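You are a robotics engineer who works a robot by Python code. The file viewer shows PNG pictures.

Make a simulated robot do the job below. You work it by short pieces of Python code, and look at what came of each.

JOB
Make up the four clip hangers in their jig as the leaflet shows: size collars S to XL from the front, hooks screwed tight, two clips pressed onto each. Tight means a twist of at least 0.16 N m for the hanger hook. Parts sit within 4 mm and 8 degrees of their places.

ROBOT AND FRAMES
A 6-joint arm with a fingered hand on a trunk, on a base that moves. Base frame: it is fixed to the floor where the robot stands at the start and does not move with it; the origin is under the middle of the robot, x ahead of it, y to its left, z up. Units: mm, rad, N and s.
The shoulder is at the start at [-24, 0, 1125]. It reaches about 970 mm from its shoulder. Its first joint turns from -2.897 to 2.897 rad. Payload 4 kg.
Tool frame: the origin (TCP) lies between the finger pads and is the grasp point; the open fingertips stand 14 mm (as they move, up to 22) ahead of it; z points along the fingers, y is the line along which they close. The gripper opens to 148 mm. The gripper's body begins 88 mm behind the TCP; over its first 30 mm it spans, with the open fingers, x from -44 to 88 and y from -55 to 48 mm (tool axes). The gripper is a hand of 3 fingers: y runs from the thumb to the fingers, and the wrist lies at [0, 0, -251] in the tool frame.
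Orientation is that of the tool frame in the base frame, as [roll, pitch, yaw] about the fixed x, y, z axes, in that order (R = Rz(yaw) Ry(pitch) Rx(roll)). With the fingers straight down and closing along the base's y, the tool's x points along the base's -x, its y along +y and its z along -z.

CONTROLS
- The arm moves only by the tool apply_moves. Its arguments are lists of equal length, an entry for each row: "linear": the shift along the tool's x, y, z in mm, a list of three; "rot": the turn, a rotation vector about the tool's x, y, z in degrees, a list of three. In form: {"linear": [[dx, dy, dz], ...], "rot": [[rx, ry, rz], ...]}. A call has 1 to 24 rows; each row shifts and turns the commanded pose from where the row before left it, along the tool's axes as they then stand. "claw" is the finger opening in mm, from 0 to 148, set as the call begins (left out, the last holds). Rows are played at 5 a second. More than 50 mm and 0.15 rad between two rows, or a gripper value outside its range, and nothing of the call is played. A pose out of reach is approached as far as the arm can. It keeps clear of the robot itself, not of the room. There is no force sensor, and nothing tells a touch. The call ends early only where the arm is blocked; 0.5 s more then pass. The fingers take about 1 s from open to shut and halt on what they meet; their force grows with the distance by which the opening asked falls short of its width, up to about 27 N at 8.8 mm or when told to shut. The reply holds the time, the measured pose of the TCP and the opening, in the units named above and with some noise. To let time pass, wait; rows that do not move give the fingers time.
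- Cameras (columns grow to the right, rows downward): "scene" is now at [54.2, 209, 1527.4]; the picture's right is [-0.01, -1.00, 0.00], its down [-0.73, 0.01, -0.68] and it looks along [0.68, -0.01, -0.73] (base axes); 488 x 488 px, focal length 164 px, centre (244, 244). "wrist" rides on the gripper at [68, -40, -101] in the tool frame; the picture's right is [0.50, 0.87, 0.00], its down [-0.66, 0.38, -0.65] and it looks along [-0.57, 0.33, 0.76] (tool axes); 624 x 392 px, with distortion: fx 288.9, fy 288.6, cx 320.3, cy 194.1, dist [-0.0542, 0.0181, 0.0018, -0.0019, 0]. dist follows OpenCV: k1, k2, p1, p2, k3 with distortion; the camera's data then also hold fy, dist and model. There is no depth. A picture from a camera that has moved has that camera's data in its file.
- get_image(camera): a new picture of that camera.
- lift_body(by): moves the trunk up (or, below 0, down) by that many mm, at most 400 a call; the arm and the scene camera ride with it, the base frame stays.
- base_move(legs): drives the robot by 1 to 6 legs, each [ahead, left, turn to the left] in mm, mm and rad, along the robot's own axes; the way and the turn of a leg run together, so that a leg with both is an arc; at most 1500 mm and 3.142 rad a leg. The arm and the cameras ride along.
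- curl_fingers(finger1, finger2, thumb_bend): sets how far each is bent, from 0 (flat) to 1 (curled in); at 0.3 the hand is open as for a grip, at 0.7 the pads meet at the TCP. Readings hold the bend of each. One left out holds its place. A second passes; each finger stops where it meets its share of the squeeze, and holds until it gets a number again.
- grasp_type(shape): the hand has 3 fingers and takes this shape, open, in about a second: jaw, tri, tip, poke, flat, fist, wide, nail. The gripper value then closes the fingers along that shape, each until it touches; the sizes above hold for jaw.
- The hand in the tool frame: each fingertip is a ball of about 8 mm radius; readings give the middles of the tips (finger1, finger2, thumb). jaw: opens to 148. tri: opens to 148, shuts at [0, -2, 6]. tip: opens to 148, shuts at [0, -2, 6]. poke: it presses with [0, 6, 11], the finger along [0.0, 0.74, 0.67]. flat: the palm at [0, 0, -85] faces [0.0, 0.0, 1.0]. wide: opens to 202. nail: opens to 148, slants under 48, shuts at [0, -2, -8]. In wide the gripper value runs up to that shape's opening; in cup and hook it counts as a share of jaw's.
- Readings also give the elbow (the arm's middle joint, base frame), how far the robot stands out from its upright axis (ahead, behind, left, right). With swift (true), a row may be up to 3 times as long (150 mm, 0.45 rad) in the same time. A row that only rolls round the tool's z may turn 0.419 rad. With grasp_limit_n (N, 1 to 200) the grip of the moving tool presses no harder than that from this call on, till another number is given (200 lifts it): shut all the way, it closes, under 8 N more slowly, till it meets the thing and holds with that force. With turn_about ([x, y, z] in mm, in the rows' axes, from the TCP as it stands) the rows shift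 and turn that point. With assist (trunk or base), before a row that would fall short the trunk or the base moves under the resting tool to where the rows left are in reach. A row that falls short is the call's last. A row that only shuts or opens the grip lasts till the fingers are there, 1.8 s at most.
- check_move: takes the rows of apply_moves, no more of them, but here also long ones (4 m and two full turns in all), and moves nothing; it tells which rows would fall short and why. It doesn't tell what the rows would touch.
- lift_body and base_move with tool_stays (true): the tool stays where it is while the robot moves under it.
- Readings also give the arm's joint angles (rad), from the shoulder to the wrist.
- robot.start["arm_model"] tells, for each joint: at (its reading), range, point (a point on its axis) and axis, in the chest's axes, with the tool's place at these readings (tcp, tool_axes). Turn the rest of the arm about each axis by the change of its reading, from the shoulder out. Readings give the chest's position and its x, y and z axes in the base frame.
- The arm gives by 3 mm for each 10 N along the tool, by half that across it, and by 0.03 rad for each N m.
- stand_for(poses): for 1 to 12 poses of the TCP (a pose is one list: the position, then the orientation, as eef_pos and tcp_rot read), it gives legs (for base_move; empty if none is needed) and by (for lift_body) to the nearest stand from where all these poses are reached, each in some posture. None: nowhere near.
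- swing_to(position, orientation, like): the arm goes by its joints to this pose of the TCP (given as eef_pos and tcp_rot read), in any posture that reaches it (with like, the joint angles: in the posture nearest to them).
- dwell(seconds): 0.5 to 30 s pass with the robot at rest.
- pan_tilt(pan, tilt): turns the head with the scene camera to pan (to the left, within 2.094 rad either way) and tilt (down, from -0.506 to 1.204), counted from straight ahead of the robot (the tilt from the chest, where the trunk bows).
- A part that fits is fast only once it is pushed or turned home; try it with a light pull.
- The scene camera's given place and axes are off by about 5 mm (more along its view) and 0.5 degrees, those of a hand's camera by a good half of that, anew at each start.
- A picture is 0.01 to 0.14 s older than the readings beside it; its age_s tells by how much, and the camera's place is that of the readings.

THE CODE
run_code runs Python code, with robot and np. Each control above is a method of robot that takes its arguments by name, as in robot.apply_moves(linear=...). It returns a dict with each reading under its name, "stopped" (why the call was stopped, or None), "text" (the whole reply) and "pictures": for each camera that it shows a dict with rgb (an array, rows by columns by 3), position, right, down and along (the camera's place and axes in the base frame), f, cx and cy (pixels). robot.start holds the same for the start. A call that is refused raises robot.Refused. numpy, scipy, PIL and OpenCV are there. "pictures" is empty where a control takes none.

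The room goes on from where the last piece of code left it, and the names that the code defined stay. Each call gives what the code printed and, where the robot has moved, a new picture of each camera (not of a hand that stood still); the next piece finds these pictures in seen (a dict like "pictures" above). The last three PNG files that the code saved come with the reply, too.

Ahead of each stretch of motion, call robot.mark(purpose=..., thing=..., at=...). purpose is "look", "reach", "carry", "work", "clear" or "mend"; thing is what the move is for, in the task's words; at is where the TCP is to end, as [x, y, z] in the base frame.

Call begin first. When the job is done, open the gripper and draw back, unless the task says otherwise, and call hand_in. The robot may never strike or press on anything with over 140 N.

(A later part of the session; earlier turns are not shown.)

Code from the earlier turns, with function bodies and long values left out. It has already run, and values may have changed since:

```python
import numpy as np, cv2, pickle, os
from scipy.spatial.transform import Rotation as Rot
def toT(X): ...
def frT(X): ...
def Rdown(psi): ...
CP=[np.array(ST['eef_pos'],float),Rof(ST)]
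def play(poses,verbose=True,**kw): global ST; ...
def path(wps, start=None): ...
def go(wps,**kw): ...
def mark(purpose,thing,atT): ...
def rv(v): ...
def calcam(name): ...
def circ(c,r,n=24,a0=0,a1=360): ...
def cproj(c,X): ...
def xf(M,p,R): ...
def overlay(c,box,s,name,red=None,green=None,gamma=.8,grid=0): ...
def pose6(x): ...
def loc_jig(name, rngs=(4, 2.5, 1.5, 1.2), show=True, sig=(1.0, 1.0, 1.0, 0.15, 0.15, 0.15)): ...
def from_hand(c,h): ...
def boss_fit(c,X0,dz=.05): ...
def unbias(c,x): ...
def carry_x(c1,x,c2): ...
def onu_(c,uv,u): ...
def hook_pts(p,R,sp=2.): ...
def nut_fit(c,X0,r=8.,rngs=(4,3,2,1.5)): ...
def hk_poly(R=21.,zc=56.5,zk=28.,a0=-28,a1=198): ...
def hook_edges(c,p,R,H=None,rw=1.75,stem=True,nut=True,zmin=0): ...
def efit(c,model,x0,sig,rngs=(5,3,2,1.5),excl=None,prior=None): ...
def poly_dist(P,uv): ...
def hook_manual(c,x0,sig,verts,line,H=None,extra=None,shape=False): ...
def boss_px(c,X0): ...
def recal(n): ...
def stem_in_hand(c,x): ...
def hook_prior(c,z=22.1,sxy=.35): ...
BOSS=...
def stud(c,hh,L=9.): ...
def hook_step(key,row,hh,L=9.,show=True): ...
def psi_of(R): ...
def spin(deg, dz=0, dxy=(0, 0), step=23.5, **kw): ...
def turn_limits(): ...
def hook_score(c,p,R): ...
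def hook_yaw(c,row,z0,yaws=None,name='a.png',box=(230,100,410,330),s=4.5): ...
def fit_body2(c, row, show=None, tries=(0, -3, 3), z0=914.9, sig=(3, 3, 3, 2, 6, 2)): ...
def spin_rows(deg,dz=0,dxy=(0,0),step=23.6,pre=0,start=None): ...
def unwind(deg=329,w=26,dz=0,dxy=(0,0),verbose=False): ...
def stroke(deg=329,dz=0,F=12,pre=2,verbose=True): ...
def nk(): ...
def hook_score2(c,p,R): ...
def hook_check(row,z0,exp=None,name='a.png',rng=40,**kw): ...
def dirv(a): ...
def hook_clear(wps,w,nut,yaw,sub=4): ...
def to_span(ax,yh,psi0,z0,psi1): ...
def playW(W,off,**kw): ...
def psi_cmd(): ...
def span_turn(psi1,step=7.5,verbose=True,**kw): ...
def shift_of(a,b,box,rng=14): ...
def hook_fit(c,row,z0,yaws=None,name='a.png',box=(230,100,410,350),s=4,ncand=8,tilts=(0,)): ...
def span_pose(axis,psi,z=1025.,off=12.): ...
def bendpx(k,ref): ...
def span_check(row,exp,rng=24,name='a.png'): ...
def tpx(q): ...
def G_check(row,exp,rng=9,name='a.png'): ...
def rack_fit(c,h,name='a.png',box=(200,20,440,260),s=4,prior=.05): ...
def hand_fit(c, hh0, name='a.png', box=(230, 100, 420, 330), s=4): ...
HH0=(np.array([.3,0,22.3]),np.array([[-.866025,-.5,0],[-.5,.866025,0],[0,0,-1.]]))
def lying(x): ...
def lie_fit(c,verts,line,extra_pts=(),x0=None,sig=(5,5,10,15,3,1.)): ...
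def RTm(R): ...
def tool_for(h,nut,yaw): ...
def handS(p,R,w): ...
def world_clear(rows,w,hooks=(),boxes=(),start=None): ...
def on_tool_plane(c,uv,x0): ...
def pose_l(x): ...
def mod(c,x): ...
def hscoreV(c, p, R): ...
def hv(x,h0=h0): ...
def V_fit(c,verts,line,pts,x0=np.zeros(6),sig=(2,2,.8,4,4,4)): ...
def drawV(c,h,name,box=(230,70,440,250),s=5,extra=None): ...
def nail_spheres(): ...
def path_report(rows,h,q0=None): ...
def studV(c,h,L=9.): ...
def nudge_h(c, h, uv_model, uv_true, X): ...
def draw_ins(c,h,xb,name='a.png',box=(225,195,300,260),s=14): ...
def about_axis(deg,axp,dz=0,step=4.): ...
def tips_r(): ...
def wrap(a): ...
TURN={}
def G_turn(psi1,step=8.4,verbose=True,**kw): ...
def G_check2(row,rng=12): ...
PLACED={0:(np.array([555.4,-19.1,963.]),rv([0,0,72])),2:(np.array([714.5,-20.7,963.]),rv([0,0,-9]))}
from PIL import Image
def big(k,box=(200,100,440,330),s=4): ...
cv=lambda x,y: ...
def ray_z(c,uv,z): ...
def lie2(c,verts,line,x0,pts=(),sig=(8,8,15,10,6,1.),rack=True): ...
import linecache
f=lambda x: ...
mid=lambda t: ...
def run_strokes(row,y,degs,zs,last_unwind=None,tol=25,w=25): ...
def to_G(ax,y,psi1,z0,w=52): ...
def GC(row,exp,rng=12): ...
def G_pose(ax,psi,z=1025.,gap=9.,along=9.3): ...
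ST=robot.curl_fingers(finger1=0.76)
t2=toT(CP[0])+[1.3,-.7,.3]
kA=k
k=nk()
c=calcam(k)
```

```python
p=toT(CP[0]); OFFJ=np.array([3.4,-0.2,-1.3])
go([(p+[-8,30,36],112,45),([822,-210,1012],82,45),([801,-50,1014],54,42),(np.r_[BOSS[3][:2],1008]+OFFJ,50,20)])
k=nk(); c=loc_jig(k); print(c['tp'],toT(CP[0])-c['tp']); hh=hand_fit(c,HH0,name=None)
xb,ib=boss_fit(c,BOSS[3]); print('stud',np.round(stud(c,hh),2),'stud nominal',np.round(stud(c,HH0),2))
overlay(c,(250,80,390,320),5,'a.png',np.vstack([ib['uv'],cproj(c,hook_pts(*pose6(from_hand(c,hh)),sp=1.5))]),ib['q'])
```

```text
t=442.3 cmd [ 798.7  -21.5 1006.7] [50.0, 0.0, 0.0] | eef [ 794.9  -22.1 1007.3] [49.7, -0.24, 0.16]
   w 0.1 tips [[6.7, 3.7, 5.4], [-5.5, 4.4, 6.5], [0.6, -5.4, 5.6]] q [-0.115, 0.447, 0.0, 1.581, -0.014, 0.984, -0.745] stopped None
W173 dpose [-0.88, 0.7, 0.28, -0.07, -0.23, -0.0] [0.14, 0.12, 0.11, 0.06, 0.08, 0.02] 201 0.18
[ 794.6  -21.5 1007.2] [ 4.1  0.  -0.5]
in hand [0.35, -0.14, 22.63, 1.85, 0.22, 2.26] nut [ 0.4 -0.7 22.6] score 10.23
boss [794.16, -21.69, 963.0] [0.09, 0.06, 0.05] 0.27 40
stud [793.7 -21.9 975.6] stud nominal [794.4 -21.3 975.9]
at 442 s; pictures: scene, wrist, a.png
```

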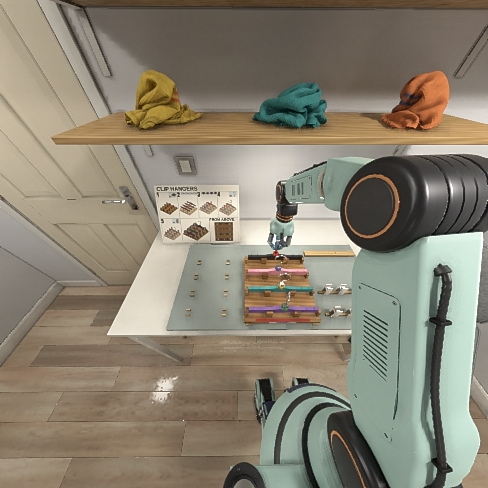

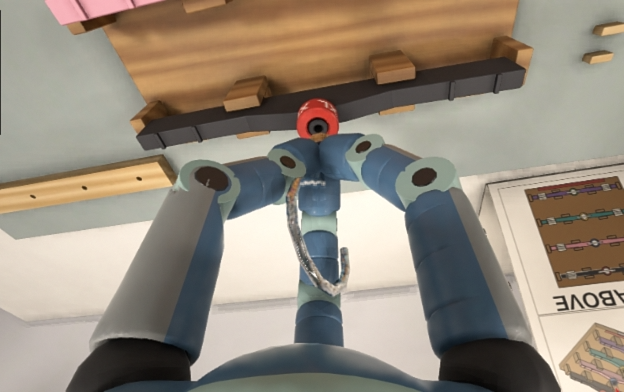

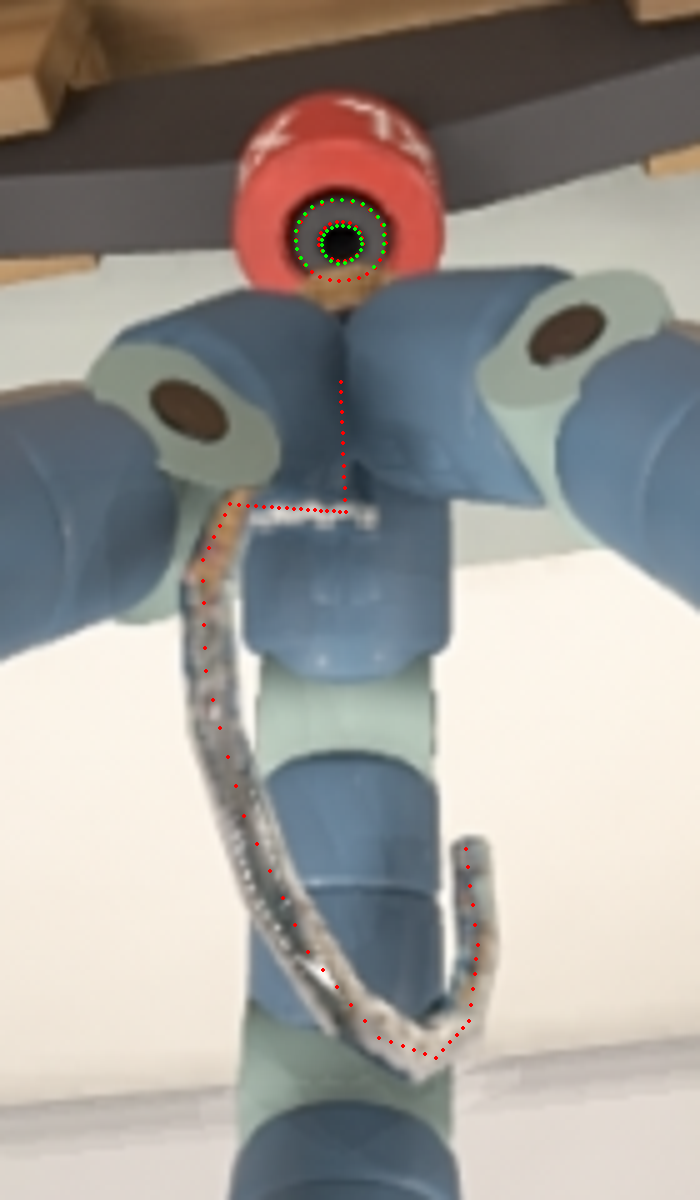

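```python
BOSS[3]=np.array([794.4,-21.6,963.]); hh3=((hh[0]+HH0[0])/2,Rot.from_matrix([hh[1],Rot.from_matrix(hh[1]).as_matrix()@rv([0,0,0]),rv([0,0,2.3])@HH0[1],rv([0,0,2.3])@HH0[1]]).mean().as_matrix())
d=BOSS[3]-stud(c,hh3); print(d)
go([(toT(CP[0])+[d[0],d[1],d[2]+1.8],None,4)])
k=nk(); c=loc_jig(k); print(c['tp'],toT(CP[0])-c['tp'],'stud',np.round(stud(c,hh3),2))
x2,i2=efit(c,lambda x:circ(x,12.,40),np.r_[BOSS[3][:2],962.],[2,2,.05],rngs=(3,2,1.5)); print('collar',np.round(x2,2))
overlay(c,(280,85,360,165),11,'a.png',cproj(c,np.vstack([xf(circ([0,0,0],8.2,40),c['tp']+c['tR']@hh3[0],c['tR']@hh3[1])[:,:3]])),cproj(c,circ(BOSS[3],5.1,30)[:,:3]))
```

```text
[  0.4   0.  -12.8]
t=443.3 cmd [799.1 -21.5 995.7] [50.0, 0.0, 0.0] | eef [796.2 -22.4 995.4] [49.7, -0.25, 0.33]
   w 0.1 tips [[6.7, 3.7, 5.4], [-5.5, 4.4, 6.5], [0.6, -5.4, 5.6]] q [-0.113, 0.464, 0.0, 1.587, -0.012, 0.96, -0.749] stopped None
W174 dpose [-1.25, 0.78, 0.25, -0.21, -0.16, -0.01] [0.12, 0.11, 0.1, 0.05, 0.08, 0.02] 197 0.21
[796.  -21.7 995.4] [3.1 0.2 0.3] stud [795.4 -21.7 963.9]
collar [793.5 -20.8 962. ]
at 443 s; pictures: scene, wrist, a.png
```

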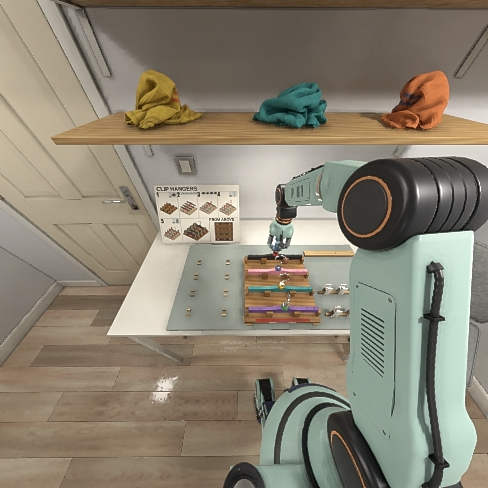

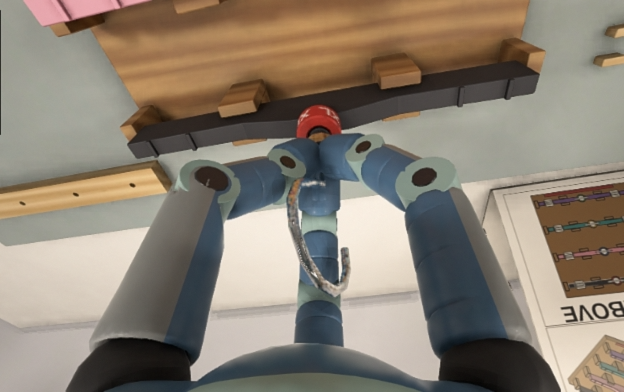

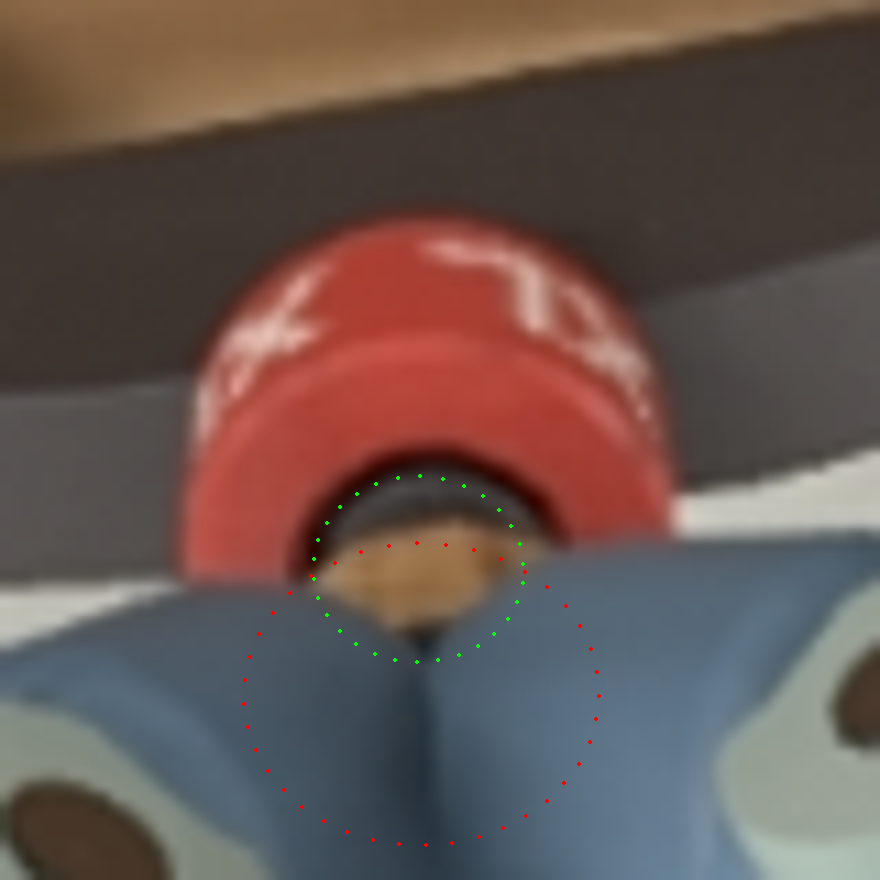

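```python
ims=[big(q,(285,98,355,158),7) for q in ('W55','W56','W57','W58','W173',k)]
Image.fromarray(np.vstack([np.hstack(ims[:3]),np.hstack(ims[3:])])).save('b.png')
for q in ('W55','W56','W57','W58'):
    cc=calcam(q); print(q,np.round(cc['tp']-BOSS[0],2))
print(np.round(c['tp']-BOSS[3],2))
```

```text
W55 [ 2.5  2.3 36.4]
W56 [ 1.6  0.2 33.9]
W57 [ 1.6 -0.2 28.3]
W58 [ 1.8  0.1 27.9]
[ 1.6 -0.1 32.4]
at 443 s; pictures: b.png
```

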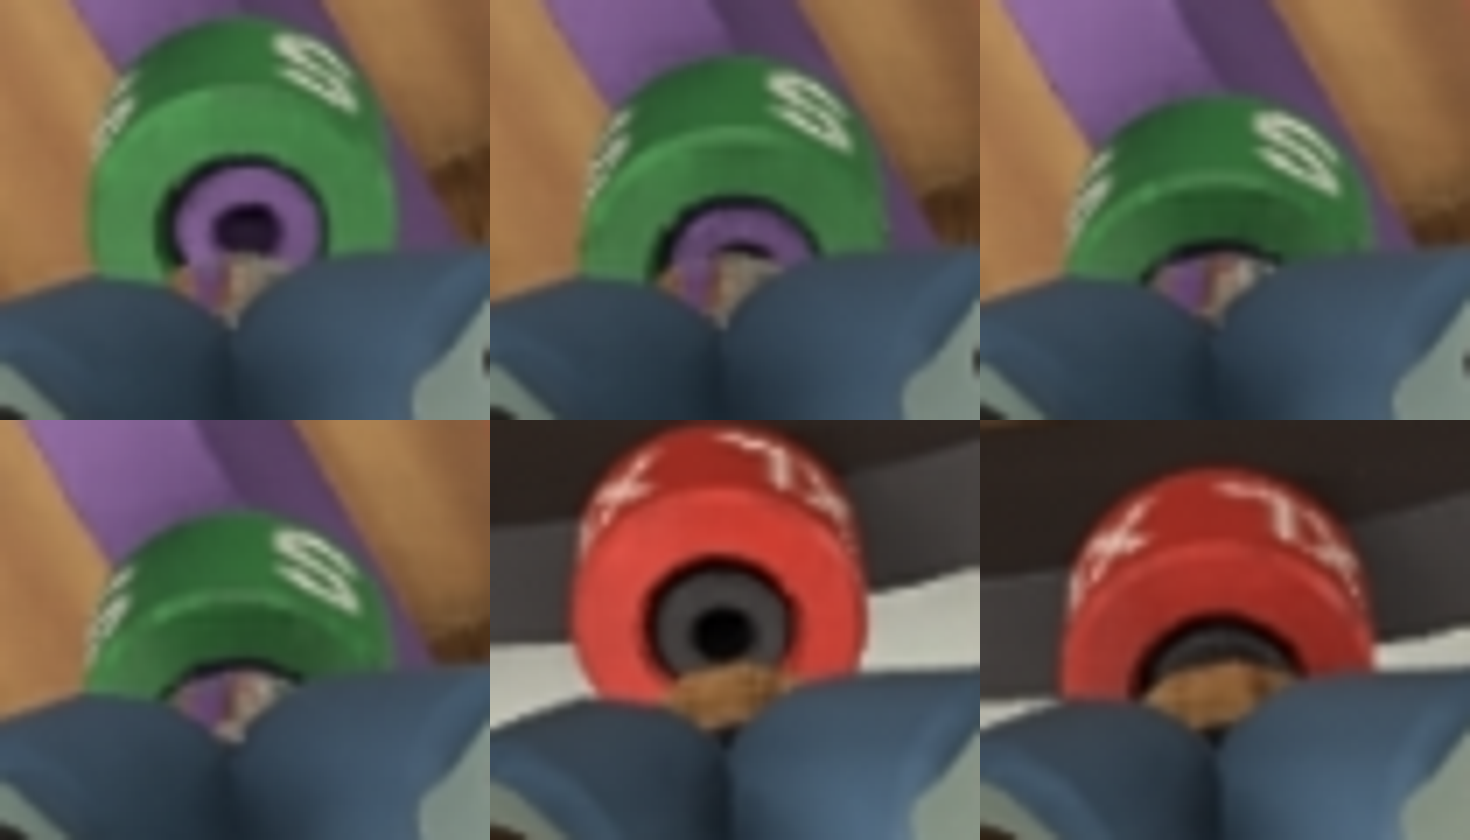

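```python
kA=k; p=toT(CP[0]); mark('work','screw the hook into the XL hanger',np.r_[BOSS[3][:2],990])
go([(p+[0,-.5,-1.2],None,2),(p+[0,-.5,-7],None,1.5)])
k=nk(); c=loc_jig(k); print(c['tp']-BOSS[3],toT(CP[0])-c['tp'],'hook shift',shift_of(kA,k,(278,185,350,295),8))
Image.fromarray(np.vstack([np.hstack([big(q,(285,98,355,158),7) for q in ('W58',kA,k)]),np.hstack([big(q,(265,150,363,310),5) for q in ('W58',kA,k)])])).save('b.png')
```

```text
t=444.7 cmd [799.1 -22.  988.7] [50.0, 0.0, 0.0] | eef [796.2 -22.3 993.2] [49.82, 0.21, 0.24]
   w 0.1 tips [[6.7, 3.7, 5.4], [-5.5, 4.4, 6.5], [0.6, -5.4, 5.6]] q [-0.113, 0.468, 0.0, 1.593, -0.012, 0.944, -0.749] stopped None
W175 dpose [-0.49, 0.24, -0.14, -0.13, -0.21, -0.05] [0.11, 0.1, 0.1, 0.05, 0.08, 0.02] 192 0.18
[ 1.5 -0.7 29. ] [ 3.2  0.3 -3.3] hook shift (array([ 1. , -1.6]), 0.94)
at 445 s; pictures: scene, wrist, b.png
```

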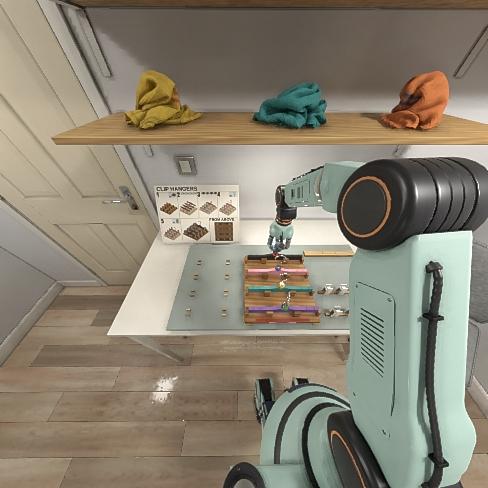

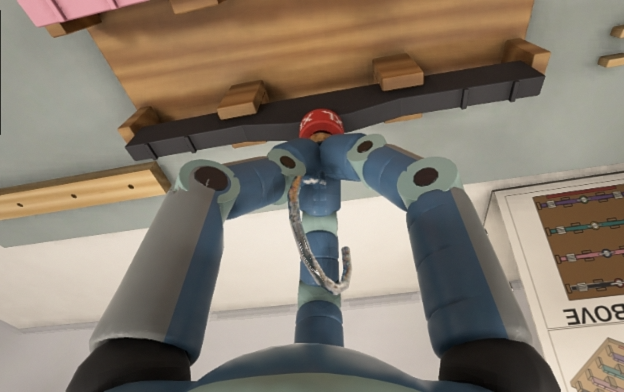

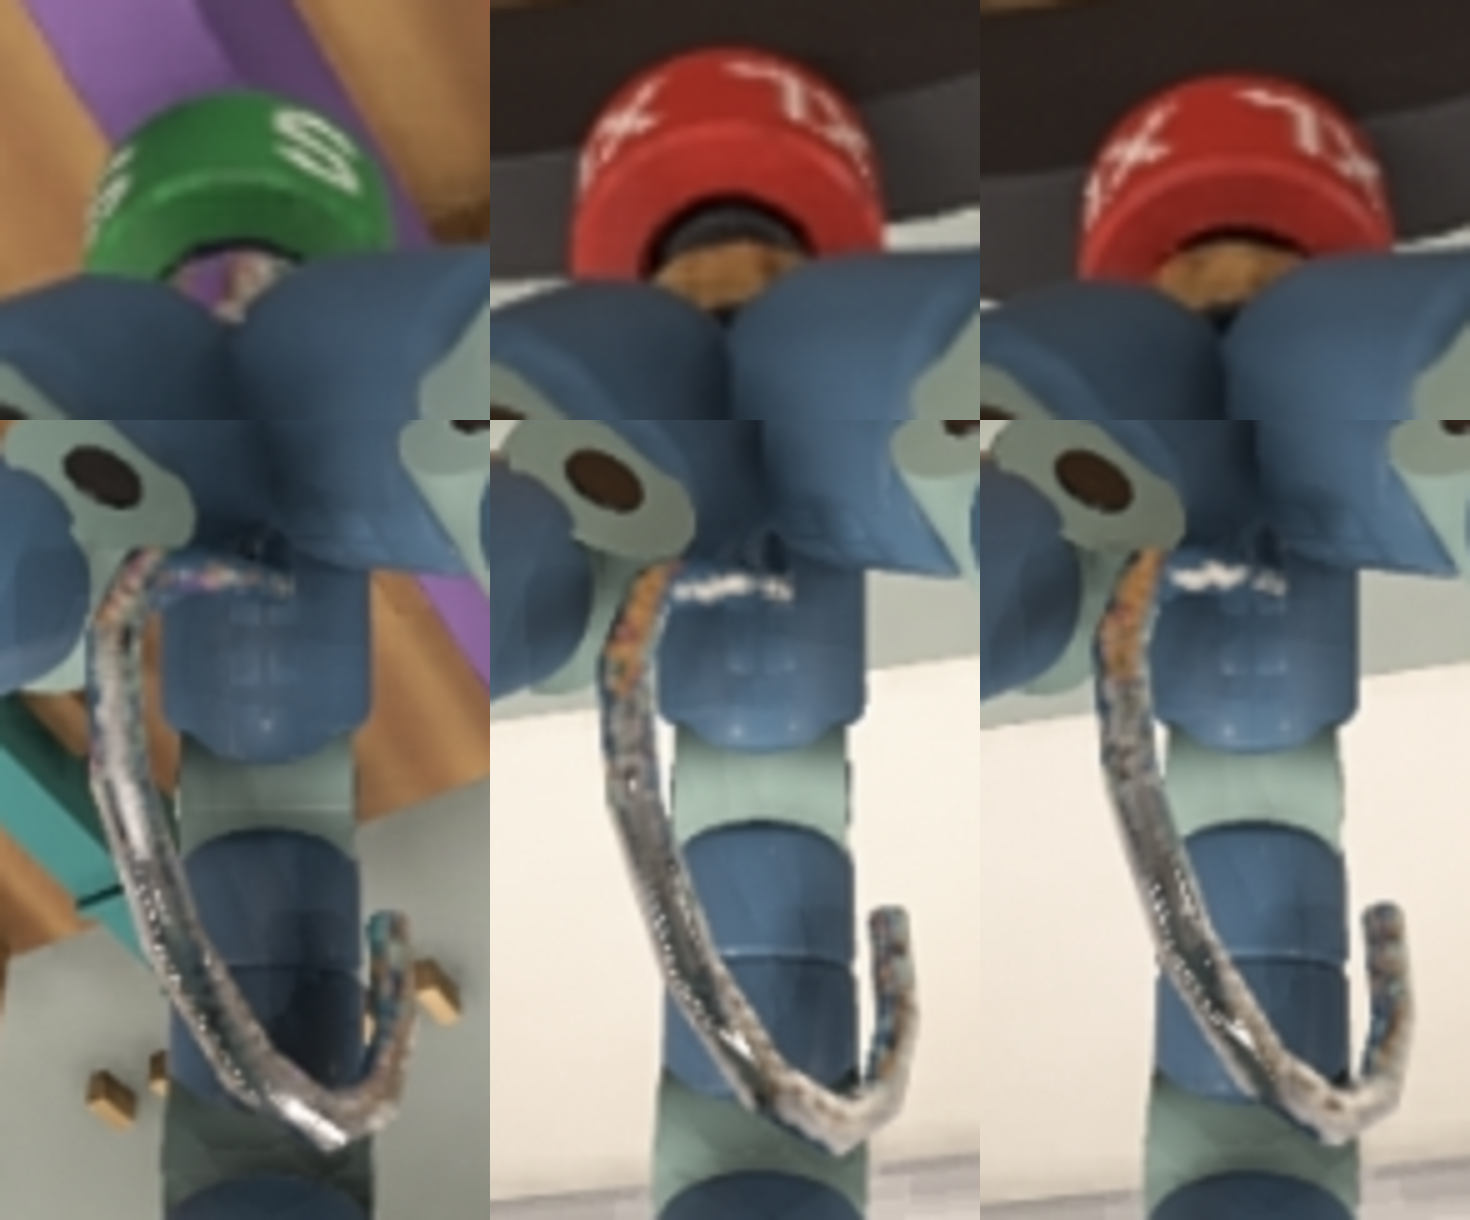

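```python
play(spin_rows(205,dz=0.3,dxy=(-.8,.4)))
kB=nk(); c=loc_jig(kB); print(c['tp']-BOSS[3],toT(CP[0])-c['tp'],'hook shift',shift_of(k,kB,(278,185,350,295),12))
mark('work','light pull on the hook of the XL hanger',toT(CP[0])+[0,0,6])
go([(toT(CP[0])+[0,0,6.5],None,2.2)])
kC=nk(); c=loc_jig(kC); print(c['tp']-BOSS[3],'collar shift',shift_of(kB,kC,(298,108,342,134),8),'hook',shift_of(kB,kC,(278,185,350,295),8))
Image.fromarray(np.vstack([np.hstack([big(q,(285,98,355,158),7) for q in (k,kB,kC)]),np.hstack([big(q,(265,150,363,310),5) for q in (k,kB,kC)])])).save('b.png')
```

```text
t=447.0 cmd [798.3 -21.6 989. ] [-155.0, 0.0, 0.0] | eef [794.  -21.1 991.4] [-155.07, 0.02, -0.12]
   w 0.1 tips [[6.7, 3.7, 5.4], [-4.8, 4.4, 5.9], [-0.4, -6.2, 5.8]] q [-0.117, 0.468, 0.0, 1.597, -0.019, 0.946, 2.836] stopped None
W176 dpose [-0.97, 0.94, -0.3, 0.1, 0.13, 0.11] [0.06, 0.08, 0.12, 0.04, 0.04, 0.02] 303 0.24
[-0.5  0.7 27.7] [ 4.4 -0.7 -1.7] hook shift (array([-1.4, -1.7]), 0.51)
t=447.9 cmd [798.3 -21.6 995.5] [-155.0, 0.0, 0.0] | eef [795.4 -23.1 994.7] [-155.07, -0.13, -0.06]
   w 0.1 tips [[6.7, 3.7, 5.4], [-4.8, 4.4, 5.9], [0.3, -5.8, 5.1]] q [-0.115, 0.461, 0.0, 1.595, -0.019, 0.956, 2.834] stopped None
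W177 dpose [-1.34, 0.48, -0.18, 0.05, 0.03, -0.02] [0.07, 0.08, 0.12, 0.04, 0.04, 0.02] 280 0.19
[-0.9 -1.  32.2] collar shift (array([-0.9, -0.1]), 0.97) hook (array([ 5.2, -4.4]), 0.69)
at 448 s; pictures: scene, wrist, b.png
```

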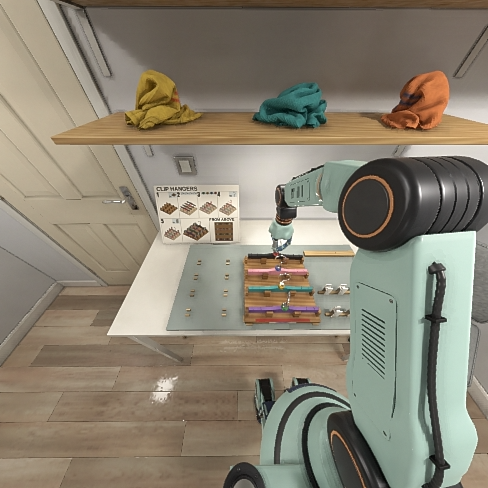

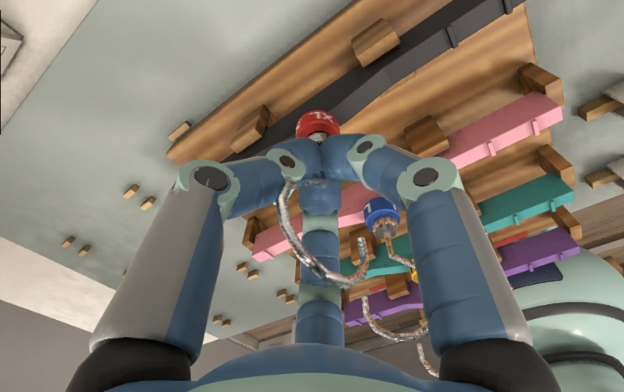

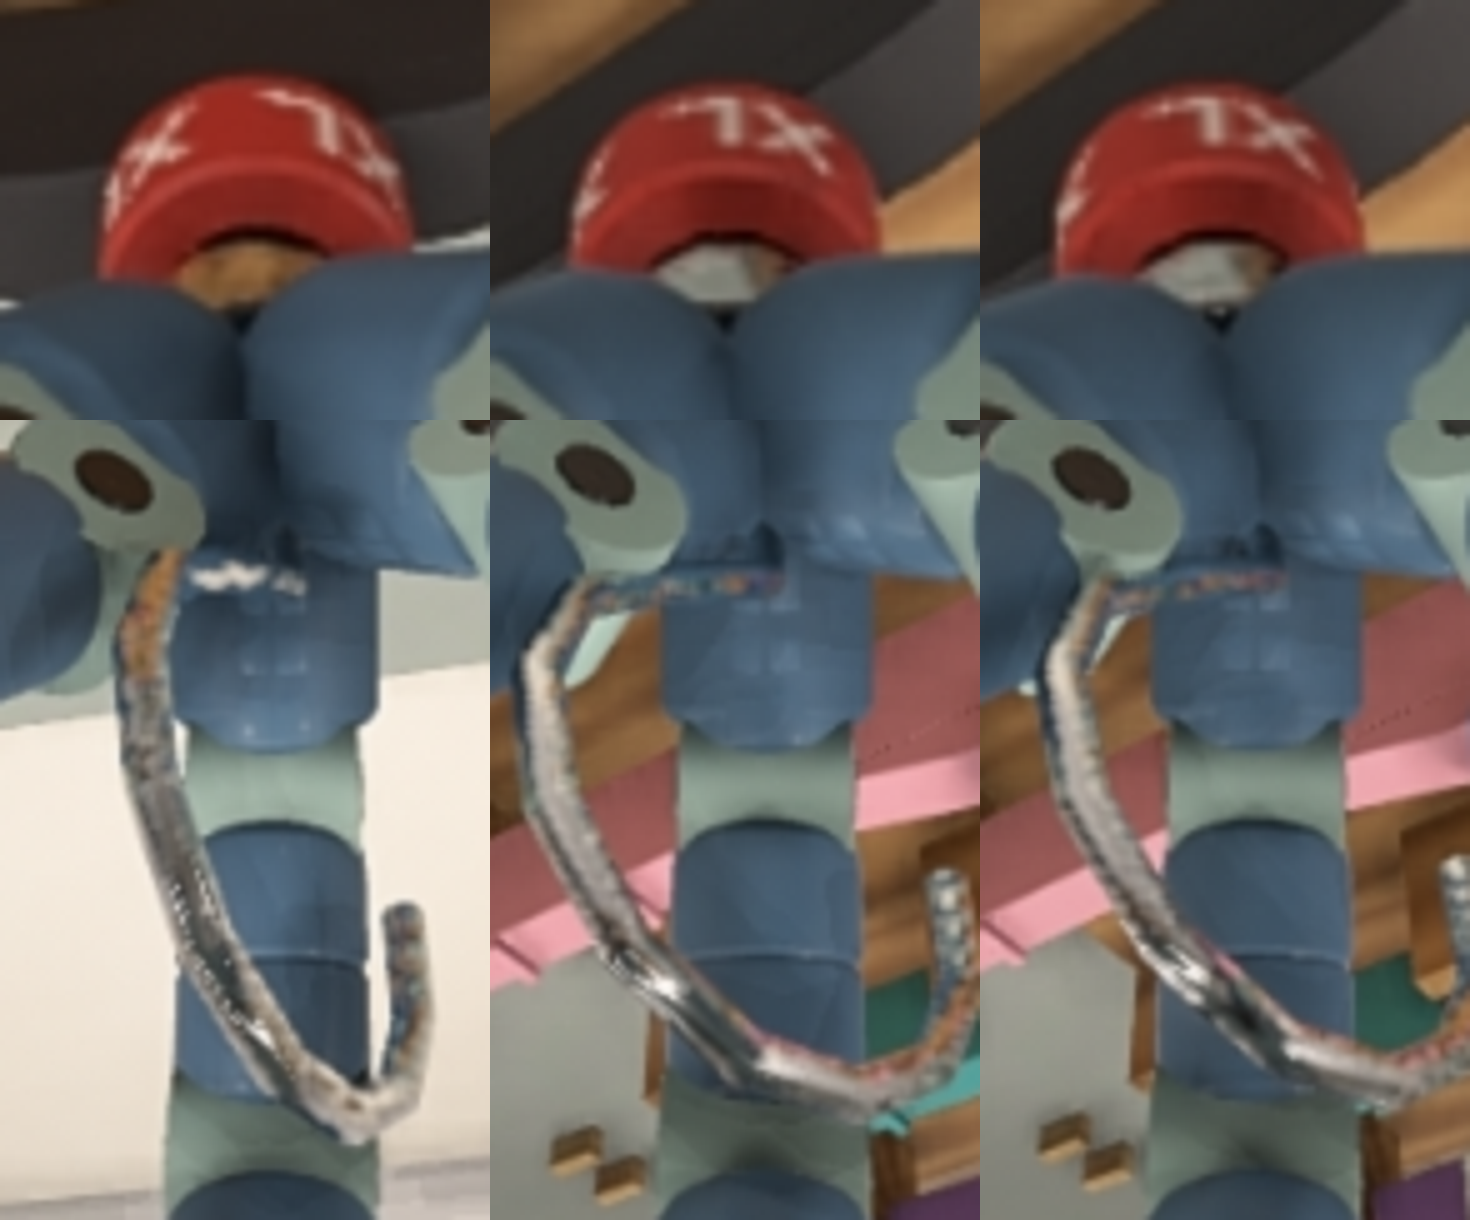

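```python
OFFJ=np.array([3.7,-0.2,-0.9]); nut=np.array([794.6,-21.5,0])
p=toT(CP[0])+[0,0,-4.6]; mark('work','screw the hook into the XL hanger',nut+[0,0,976.3])
go([(p,None,2.3)],verbose=False)
rows=path([(p,None,5,2),(nut+[0,0,981]+OFFJ,-139,6,2)])
rows+=spin_rows(-313,dz=-2.8,start=rows[-1])
play(rows,claw=25,grasp_limit_n=12)
y,pp,c=hook_check(3,968.5,exp=wrap(-72-185),rng=30); print(toT(CP[0])-c['tp'],pp-c['tp'],turn_limits())
```

```text
t=453.7 cmd [798.3 -21.7 977.3] [174.0, 0.0, 0.0] | eef [794.2 -21.9 977.3] [173.82, -0.2, 0.08]
   w 25.0 tips [[17.2, 10.0, 6.1], [-18.1, 10.1, 5.7], [-0.5, -20.2, 4.9]] q [-0.115, 0.487, 0.0, 1.606, -0.016, 0.92, -2.909] stopped None
W178 tcp [794.4 -21.3 977. ] hook yaw 98.5 nut [795.4 -21.8] z 4.22 tilt -0.2 score 8.89 psi 173.91
[ 3.9 -0.4  0.3] [ 1.  -0.4 -9.8] ["joints allow a turn about the tool's z of: [5.934, 0.0]"]
at 454 s; pictures: scene, wrist, a.png
```

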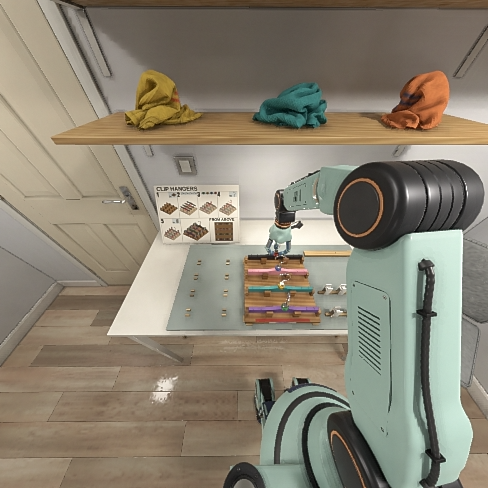

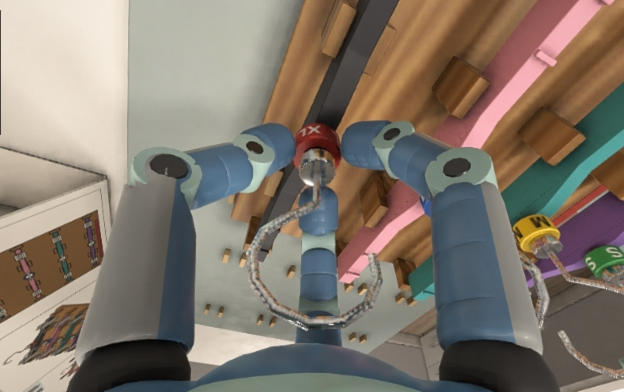

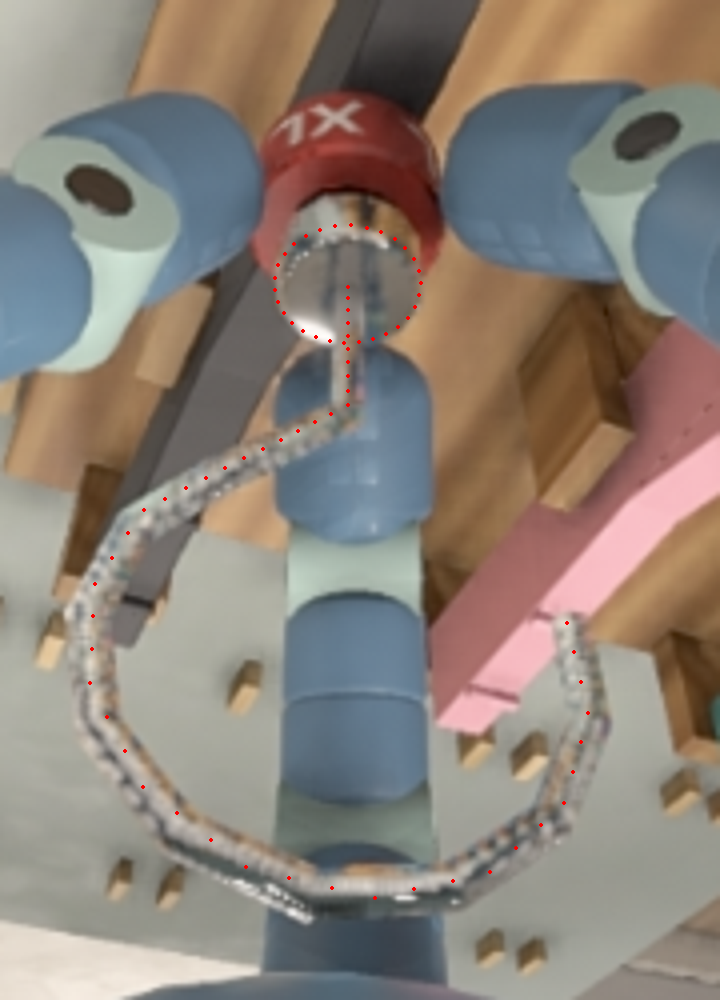

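```python
TURN[3]=189.5; OFFJ=np.array([3.7,-0.2,-0.4])
play(spin_rows(329,dz=-.4,dxy=(.6,-.2),pre=2),claw=0,grasp_limit_n=12,verbose=False); r=tips_r()
y1,pp,c=hook_check(3,967,exp=wrap(y-325),rng=24); turned=329-wrap(y1-(y-329)); TURN[3]+=turned; y=y1; print(turned,TURN[3],r)
if abs(turned-329)<25:
    unwind(325,w=25)
    y,ok=run_strokes(3,y,[325,325,325],[976.9,976.5,976.3],w=25)
```

```text
W179 tcp [794.2 -22.5 976.8] hook yaw 132.5 nut [792.2 -21.2] z 3.59 tilt -0.9 score 8.55 psi -155.3
326.0010490222994 515.5010490222994 [12.7 14.1 13.2]
W180 tcp [794.7 -22.3 976.2] hook yaw 169.6 nut [793.2 -20.1] z 1.58 tilt -0.2 score 7.55 psi -155.13
  stroke 325 turned 323 total 838 tips [12.3 13.9 14.1] w 14.5 eef [795.8 -22.5 976.7] t 467.0
W181 tcp [794.7 -22.3 976.5] hook yaw -146.1 nut [794.3 -21.7] z 1.24 tilt 0.4 score 7.49 psi -155.08
  stroke 325 turned 316 total 1154 tips [13.  13.  13.8] w 14.1 eef [795.9 -22.5 977.1] t 475.5
W182 tcp [794.3 -22.4 976.5] hook yaw -111.2 nut [796.8 -22.3] z 1.78 tilt 1.5 score 7.75 psi -155.1
  stroke 325 turned 325 total 1479 tips [12.7 14.3 15.1] w 14.1 eef [794.8 -22.4 976.8] t 483.8
at 484 s; pictures: scene, wrist, a.png
```

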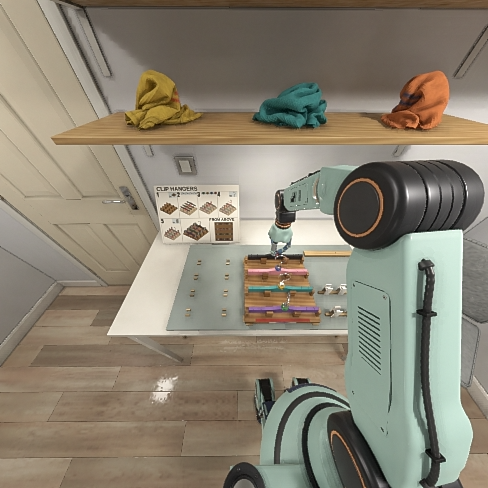

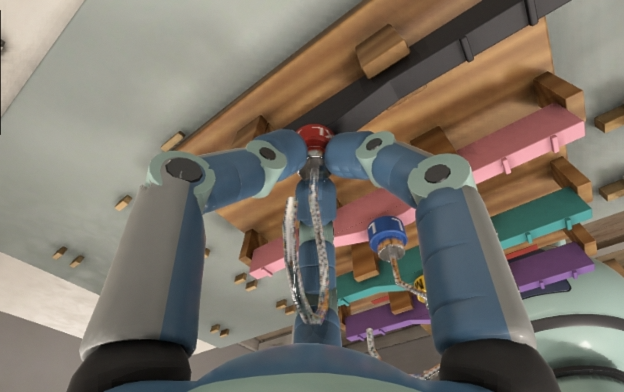

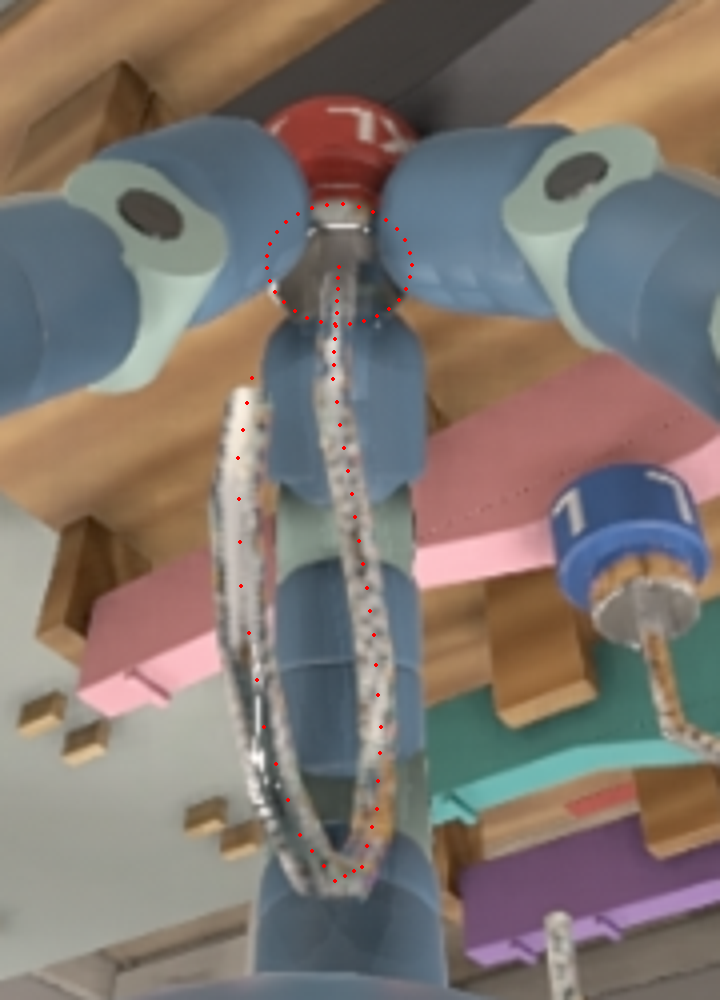

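```python
unwind(322,w=25)
y,ok=run_strokes(3,y,[190],[976.2],w=25); print(psi_cmd())
```

```text
W183 tcp [795.4 -22.  977.5] hook yaw 70.6 nut [794.4 -22.8] z 0.14 tilt 0.5 score 7.38 psi -23.24
  stroke 190 turned 178 total 1657 tips [12.4 14.  14.2] w 11.9 eef [794.6 -22.7 977.6] t 491.2
-22.999999999999964
at 491 s; pictures: scene, wrist, a.png
```

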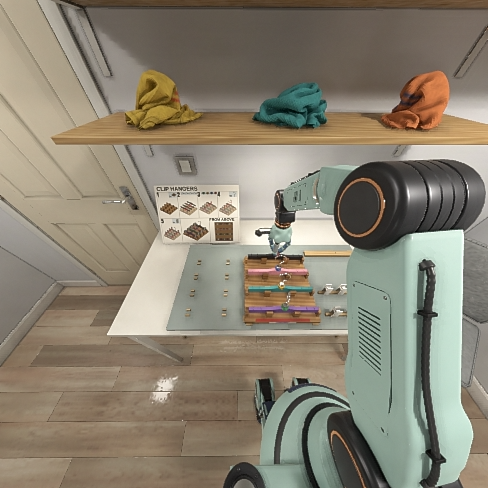

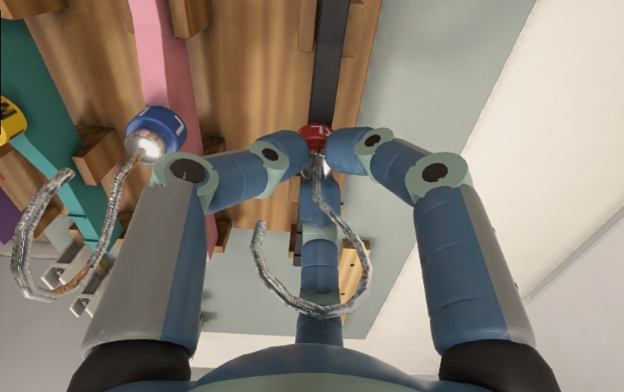

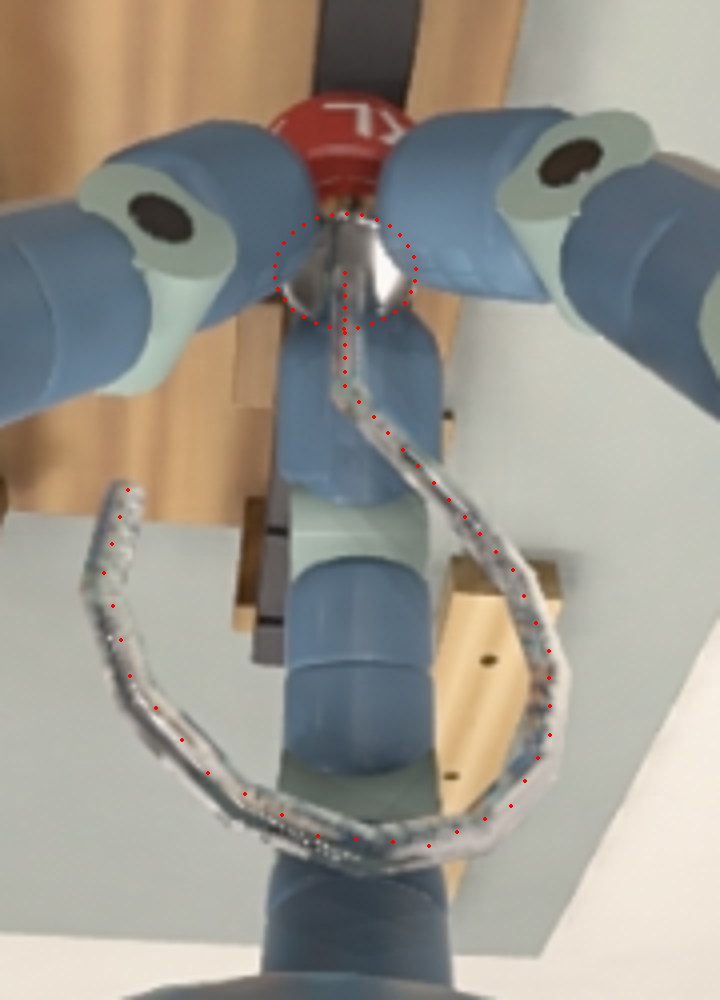

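```python
ax=np.array([794.7,-22.0]); OFFG=np.array([3.6,0.3,-0.6]); psi1=-19.
Wp=to_G(ax,y,psi1,977.)
rows=path([(q,a,6) for q,a in Wp[1:]],start=(frT(Wp[0][0]),Rdown(psi1))); print(world_clear(rows,52,[PLACED[2]]))
mark('reach','loop of the hook of the XL hanger',G_pose(ax,psi1))
go([(toT(CP[0]),None,5,1),(Wp[1][0]+OFFG,psi1,9),(Wp[2][0]+OFFG,psi1,12)],claw=52,grasp_limit_n=24)
y,pp,c=G_check(3,y,9); print(np.round(c['tp']-Wp[2][0],1))
```

```text
clearance [np.float64(10.7), np.float64(3.1), np.float64(-0.2)]
[10.8 99. ]
t=494.0 cmd [ 802.9  -37.  1024.4] [-19.0, 0.0, 0.0] | eef [ 797.9  -38.3 1026.2] [-19.17, 0.23, 0.04]
   w 52.3 tips [[29.7, 16.9, 6.1], [-29.0, 16.6, 6.3], [1.0, -34.4, 5.7]] q [-0.087, 0.426, 0.0, 1.555, -0.014, 1.023, 0.429] stopped None
hook yaw 69.3 nut [794.5 -21.9] z 0.47 tilt 0.4 score 10.34 psi -19.13
   W184 lag of hand -0.13 tcp [ 798.6  -37.7 1026.3] tips in hook frame [[16.7, -25.2, 57.1], [-42.0, -26.5, 56.6], [-13.4, 25.3, 56.9]] bend [0.56, 0.56, 0.56]
[-0.6 -0.3  1.3]
at 494 s; pictures: scene, wrist, a.png
```

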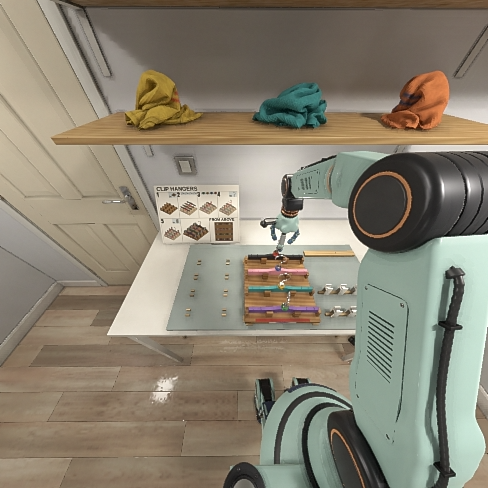

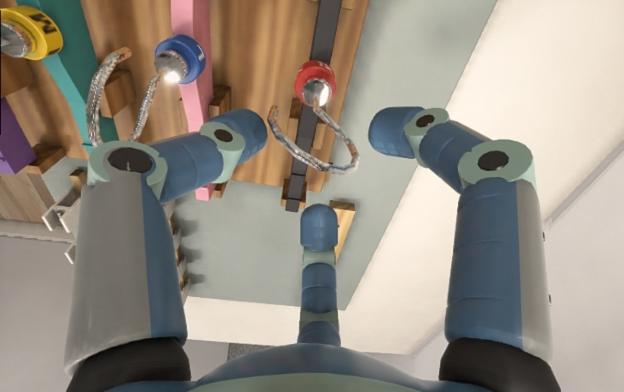

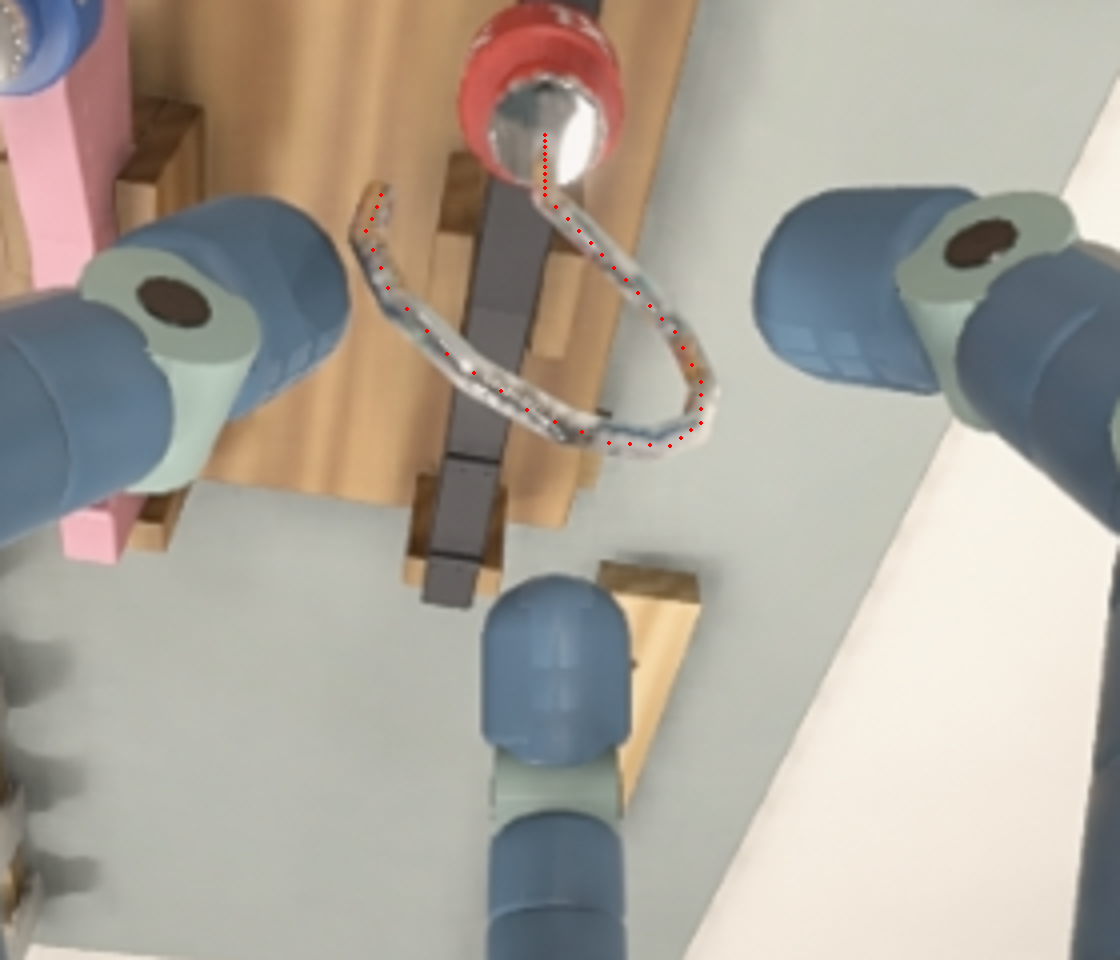

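```python
OFFG=np.array([4.0,0.6,-1.2])
go([(G_pose(ax,psi1,gap=11.5)+OFFG,psi1,10,2),(G_pose(ax,psi1,gap=9.3)+OFFG,psi1,10,1)],claw=41,verbose=False)
mark('work','screw the hook tight on the XL hanger',G_pose(ax,-100))
ST=robot.curl_fingers(finger1=0.65); print(ST['fingertips'])
G_turn(-56,step=7.5); y,pp,c=GC(3,31)
```

```text
[[11.3, 7.3, 4.0], [-24.9, 13.8, 6.3], [0.1, -28.5, 6.8]]
t=497.8 cmd [ 796.4  -34.1 1023.8] [-56.0, 0.0, 0.0] | eef [ 793.   -34.6 1025. ] [-56.24, 0.1, -0.04]
   w 26.2 tips [[13.1, 11.5, 4.9], [-24.9, 13.8, 6.3], [-0.7, -28.0, 6.6]] q [-0.094, 0.414, 0.0, 1.58, -0.016, 1.014, 1.082] stopped None
hook yaw 29.1 nut [793.4 -21.5] z -0.77 tilt -2.2 score 9.64 psi -56.18
   W185 lag of hand -0.18 tcp [ 792.5  -35.  1025. ] tips in hook frame [[8.6, -22.9, 57.2], [-29.1, -28.2, 56.9], [-8.4, 15.4, 56.8]] bend [0.66, 0.59, 0.59]
wind-up -4.7 tcp-wanted [ 0.1 -0.3 -0. ]
at 498 s; pictures: scene, wrist, a.png
```

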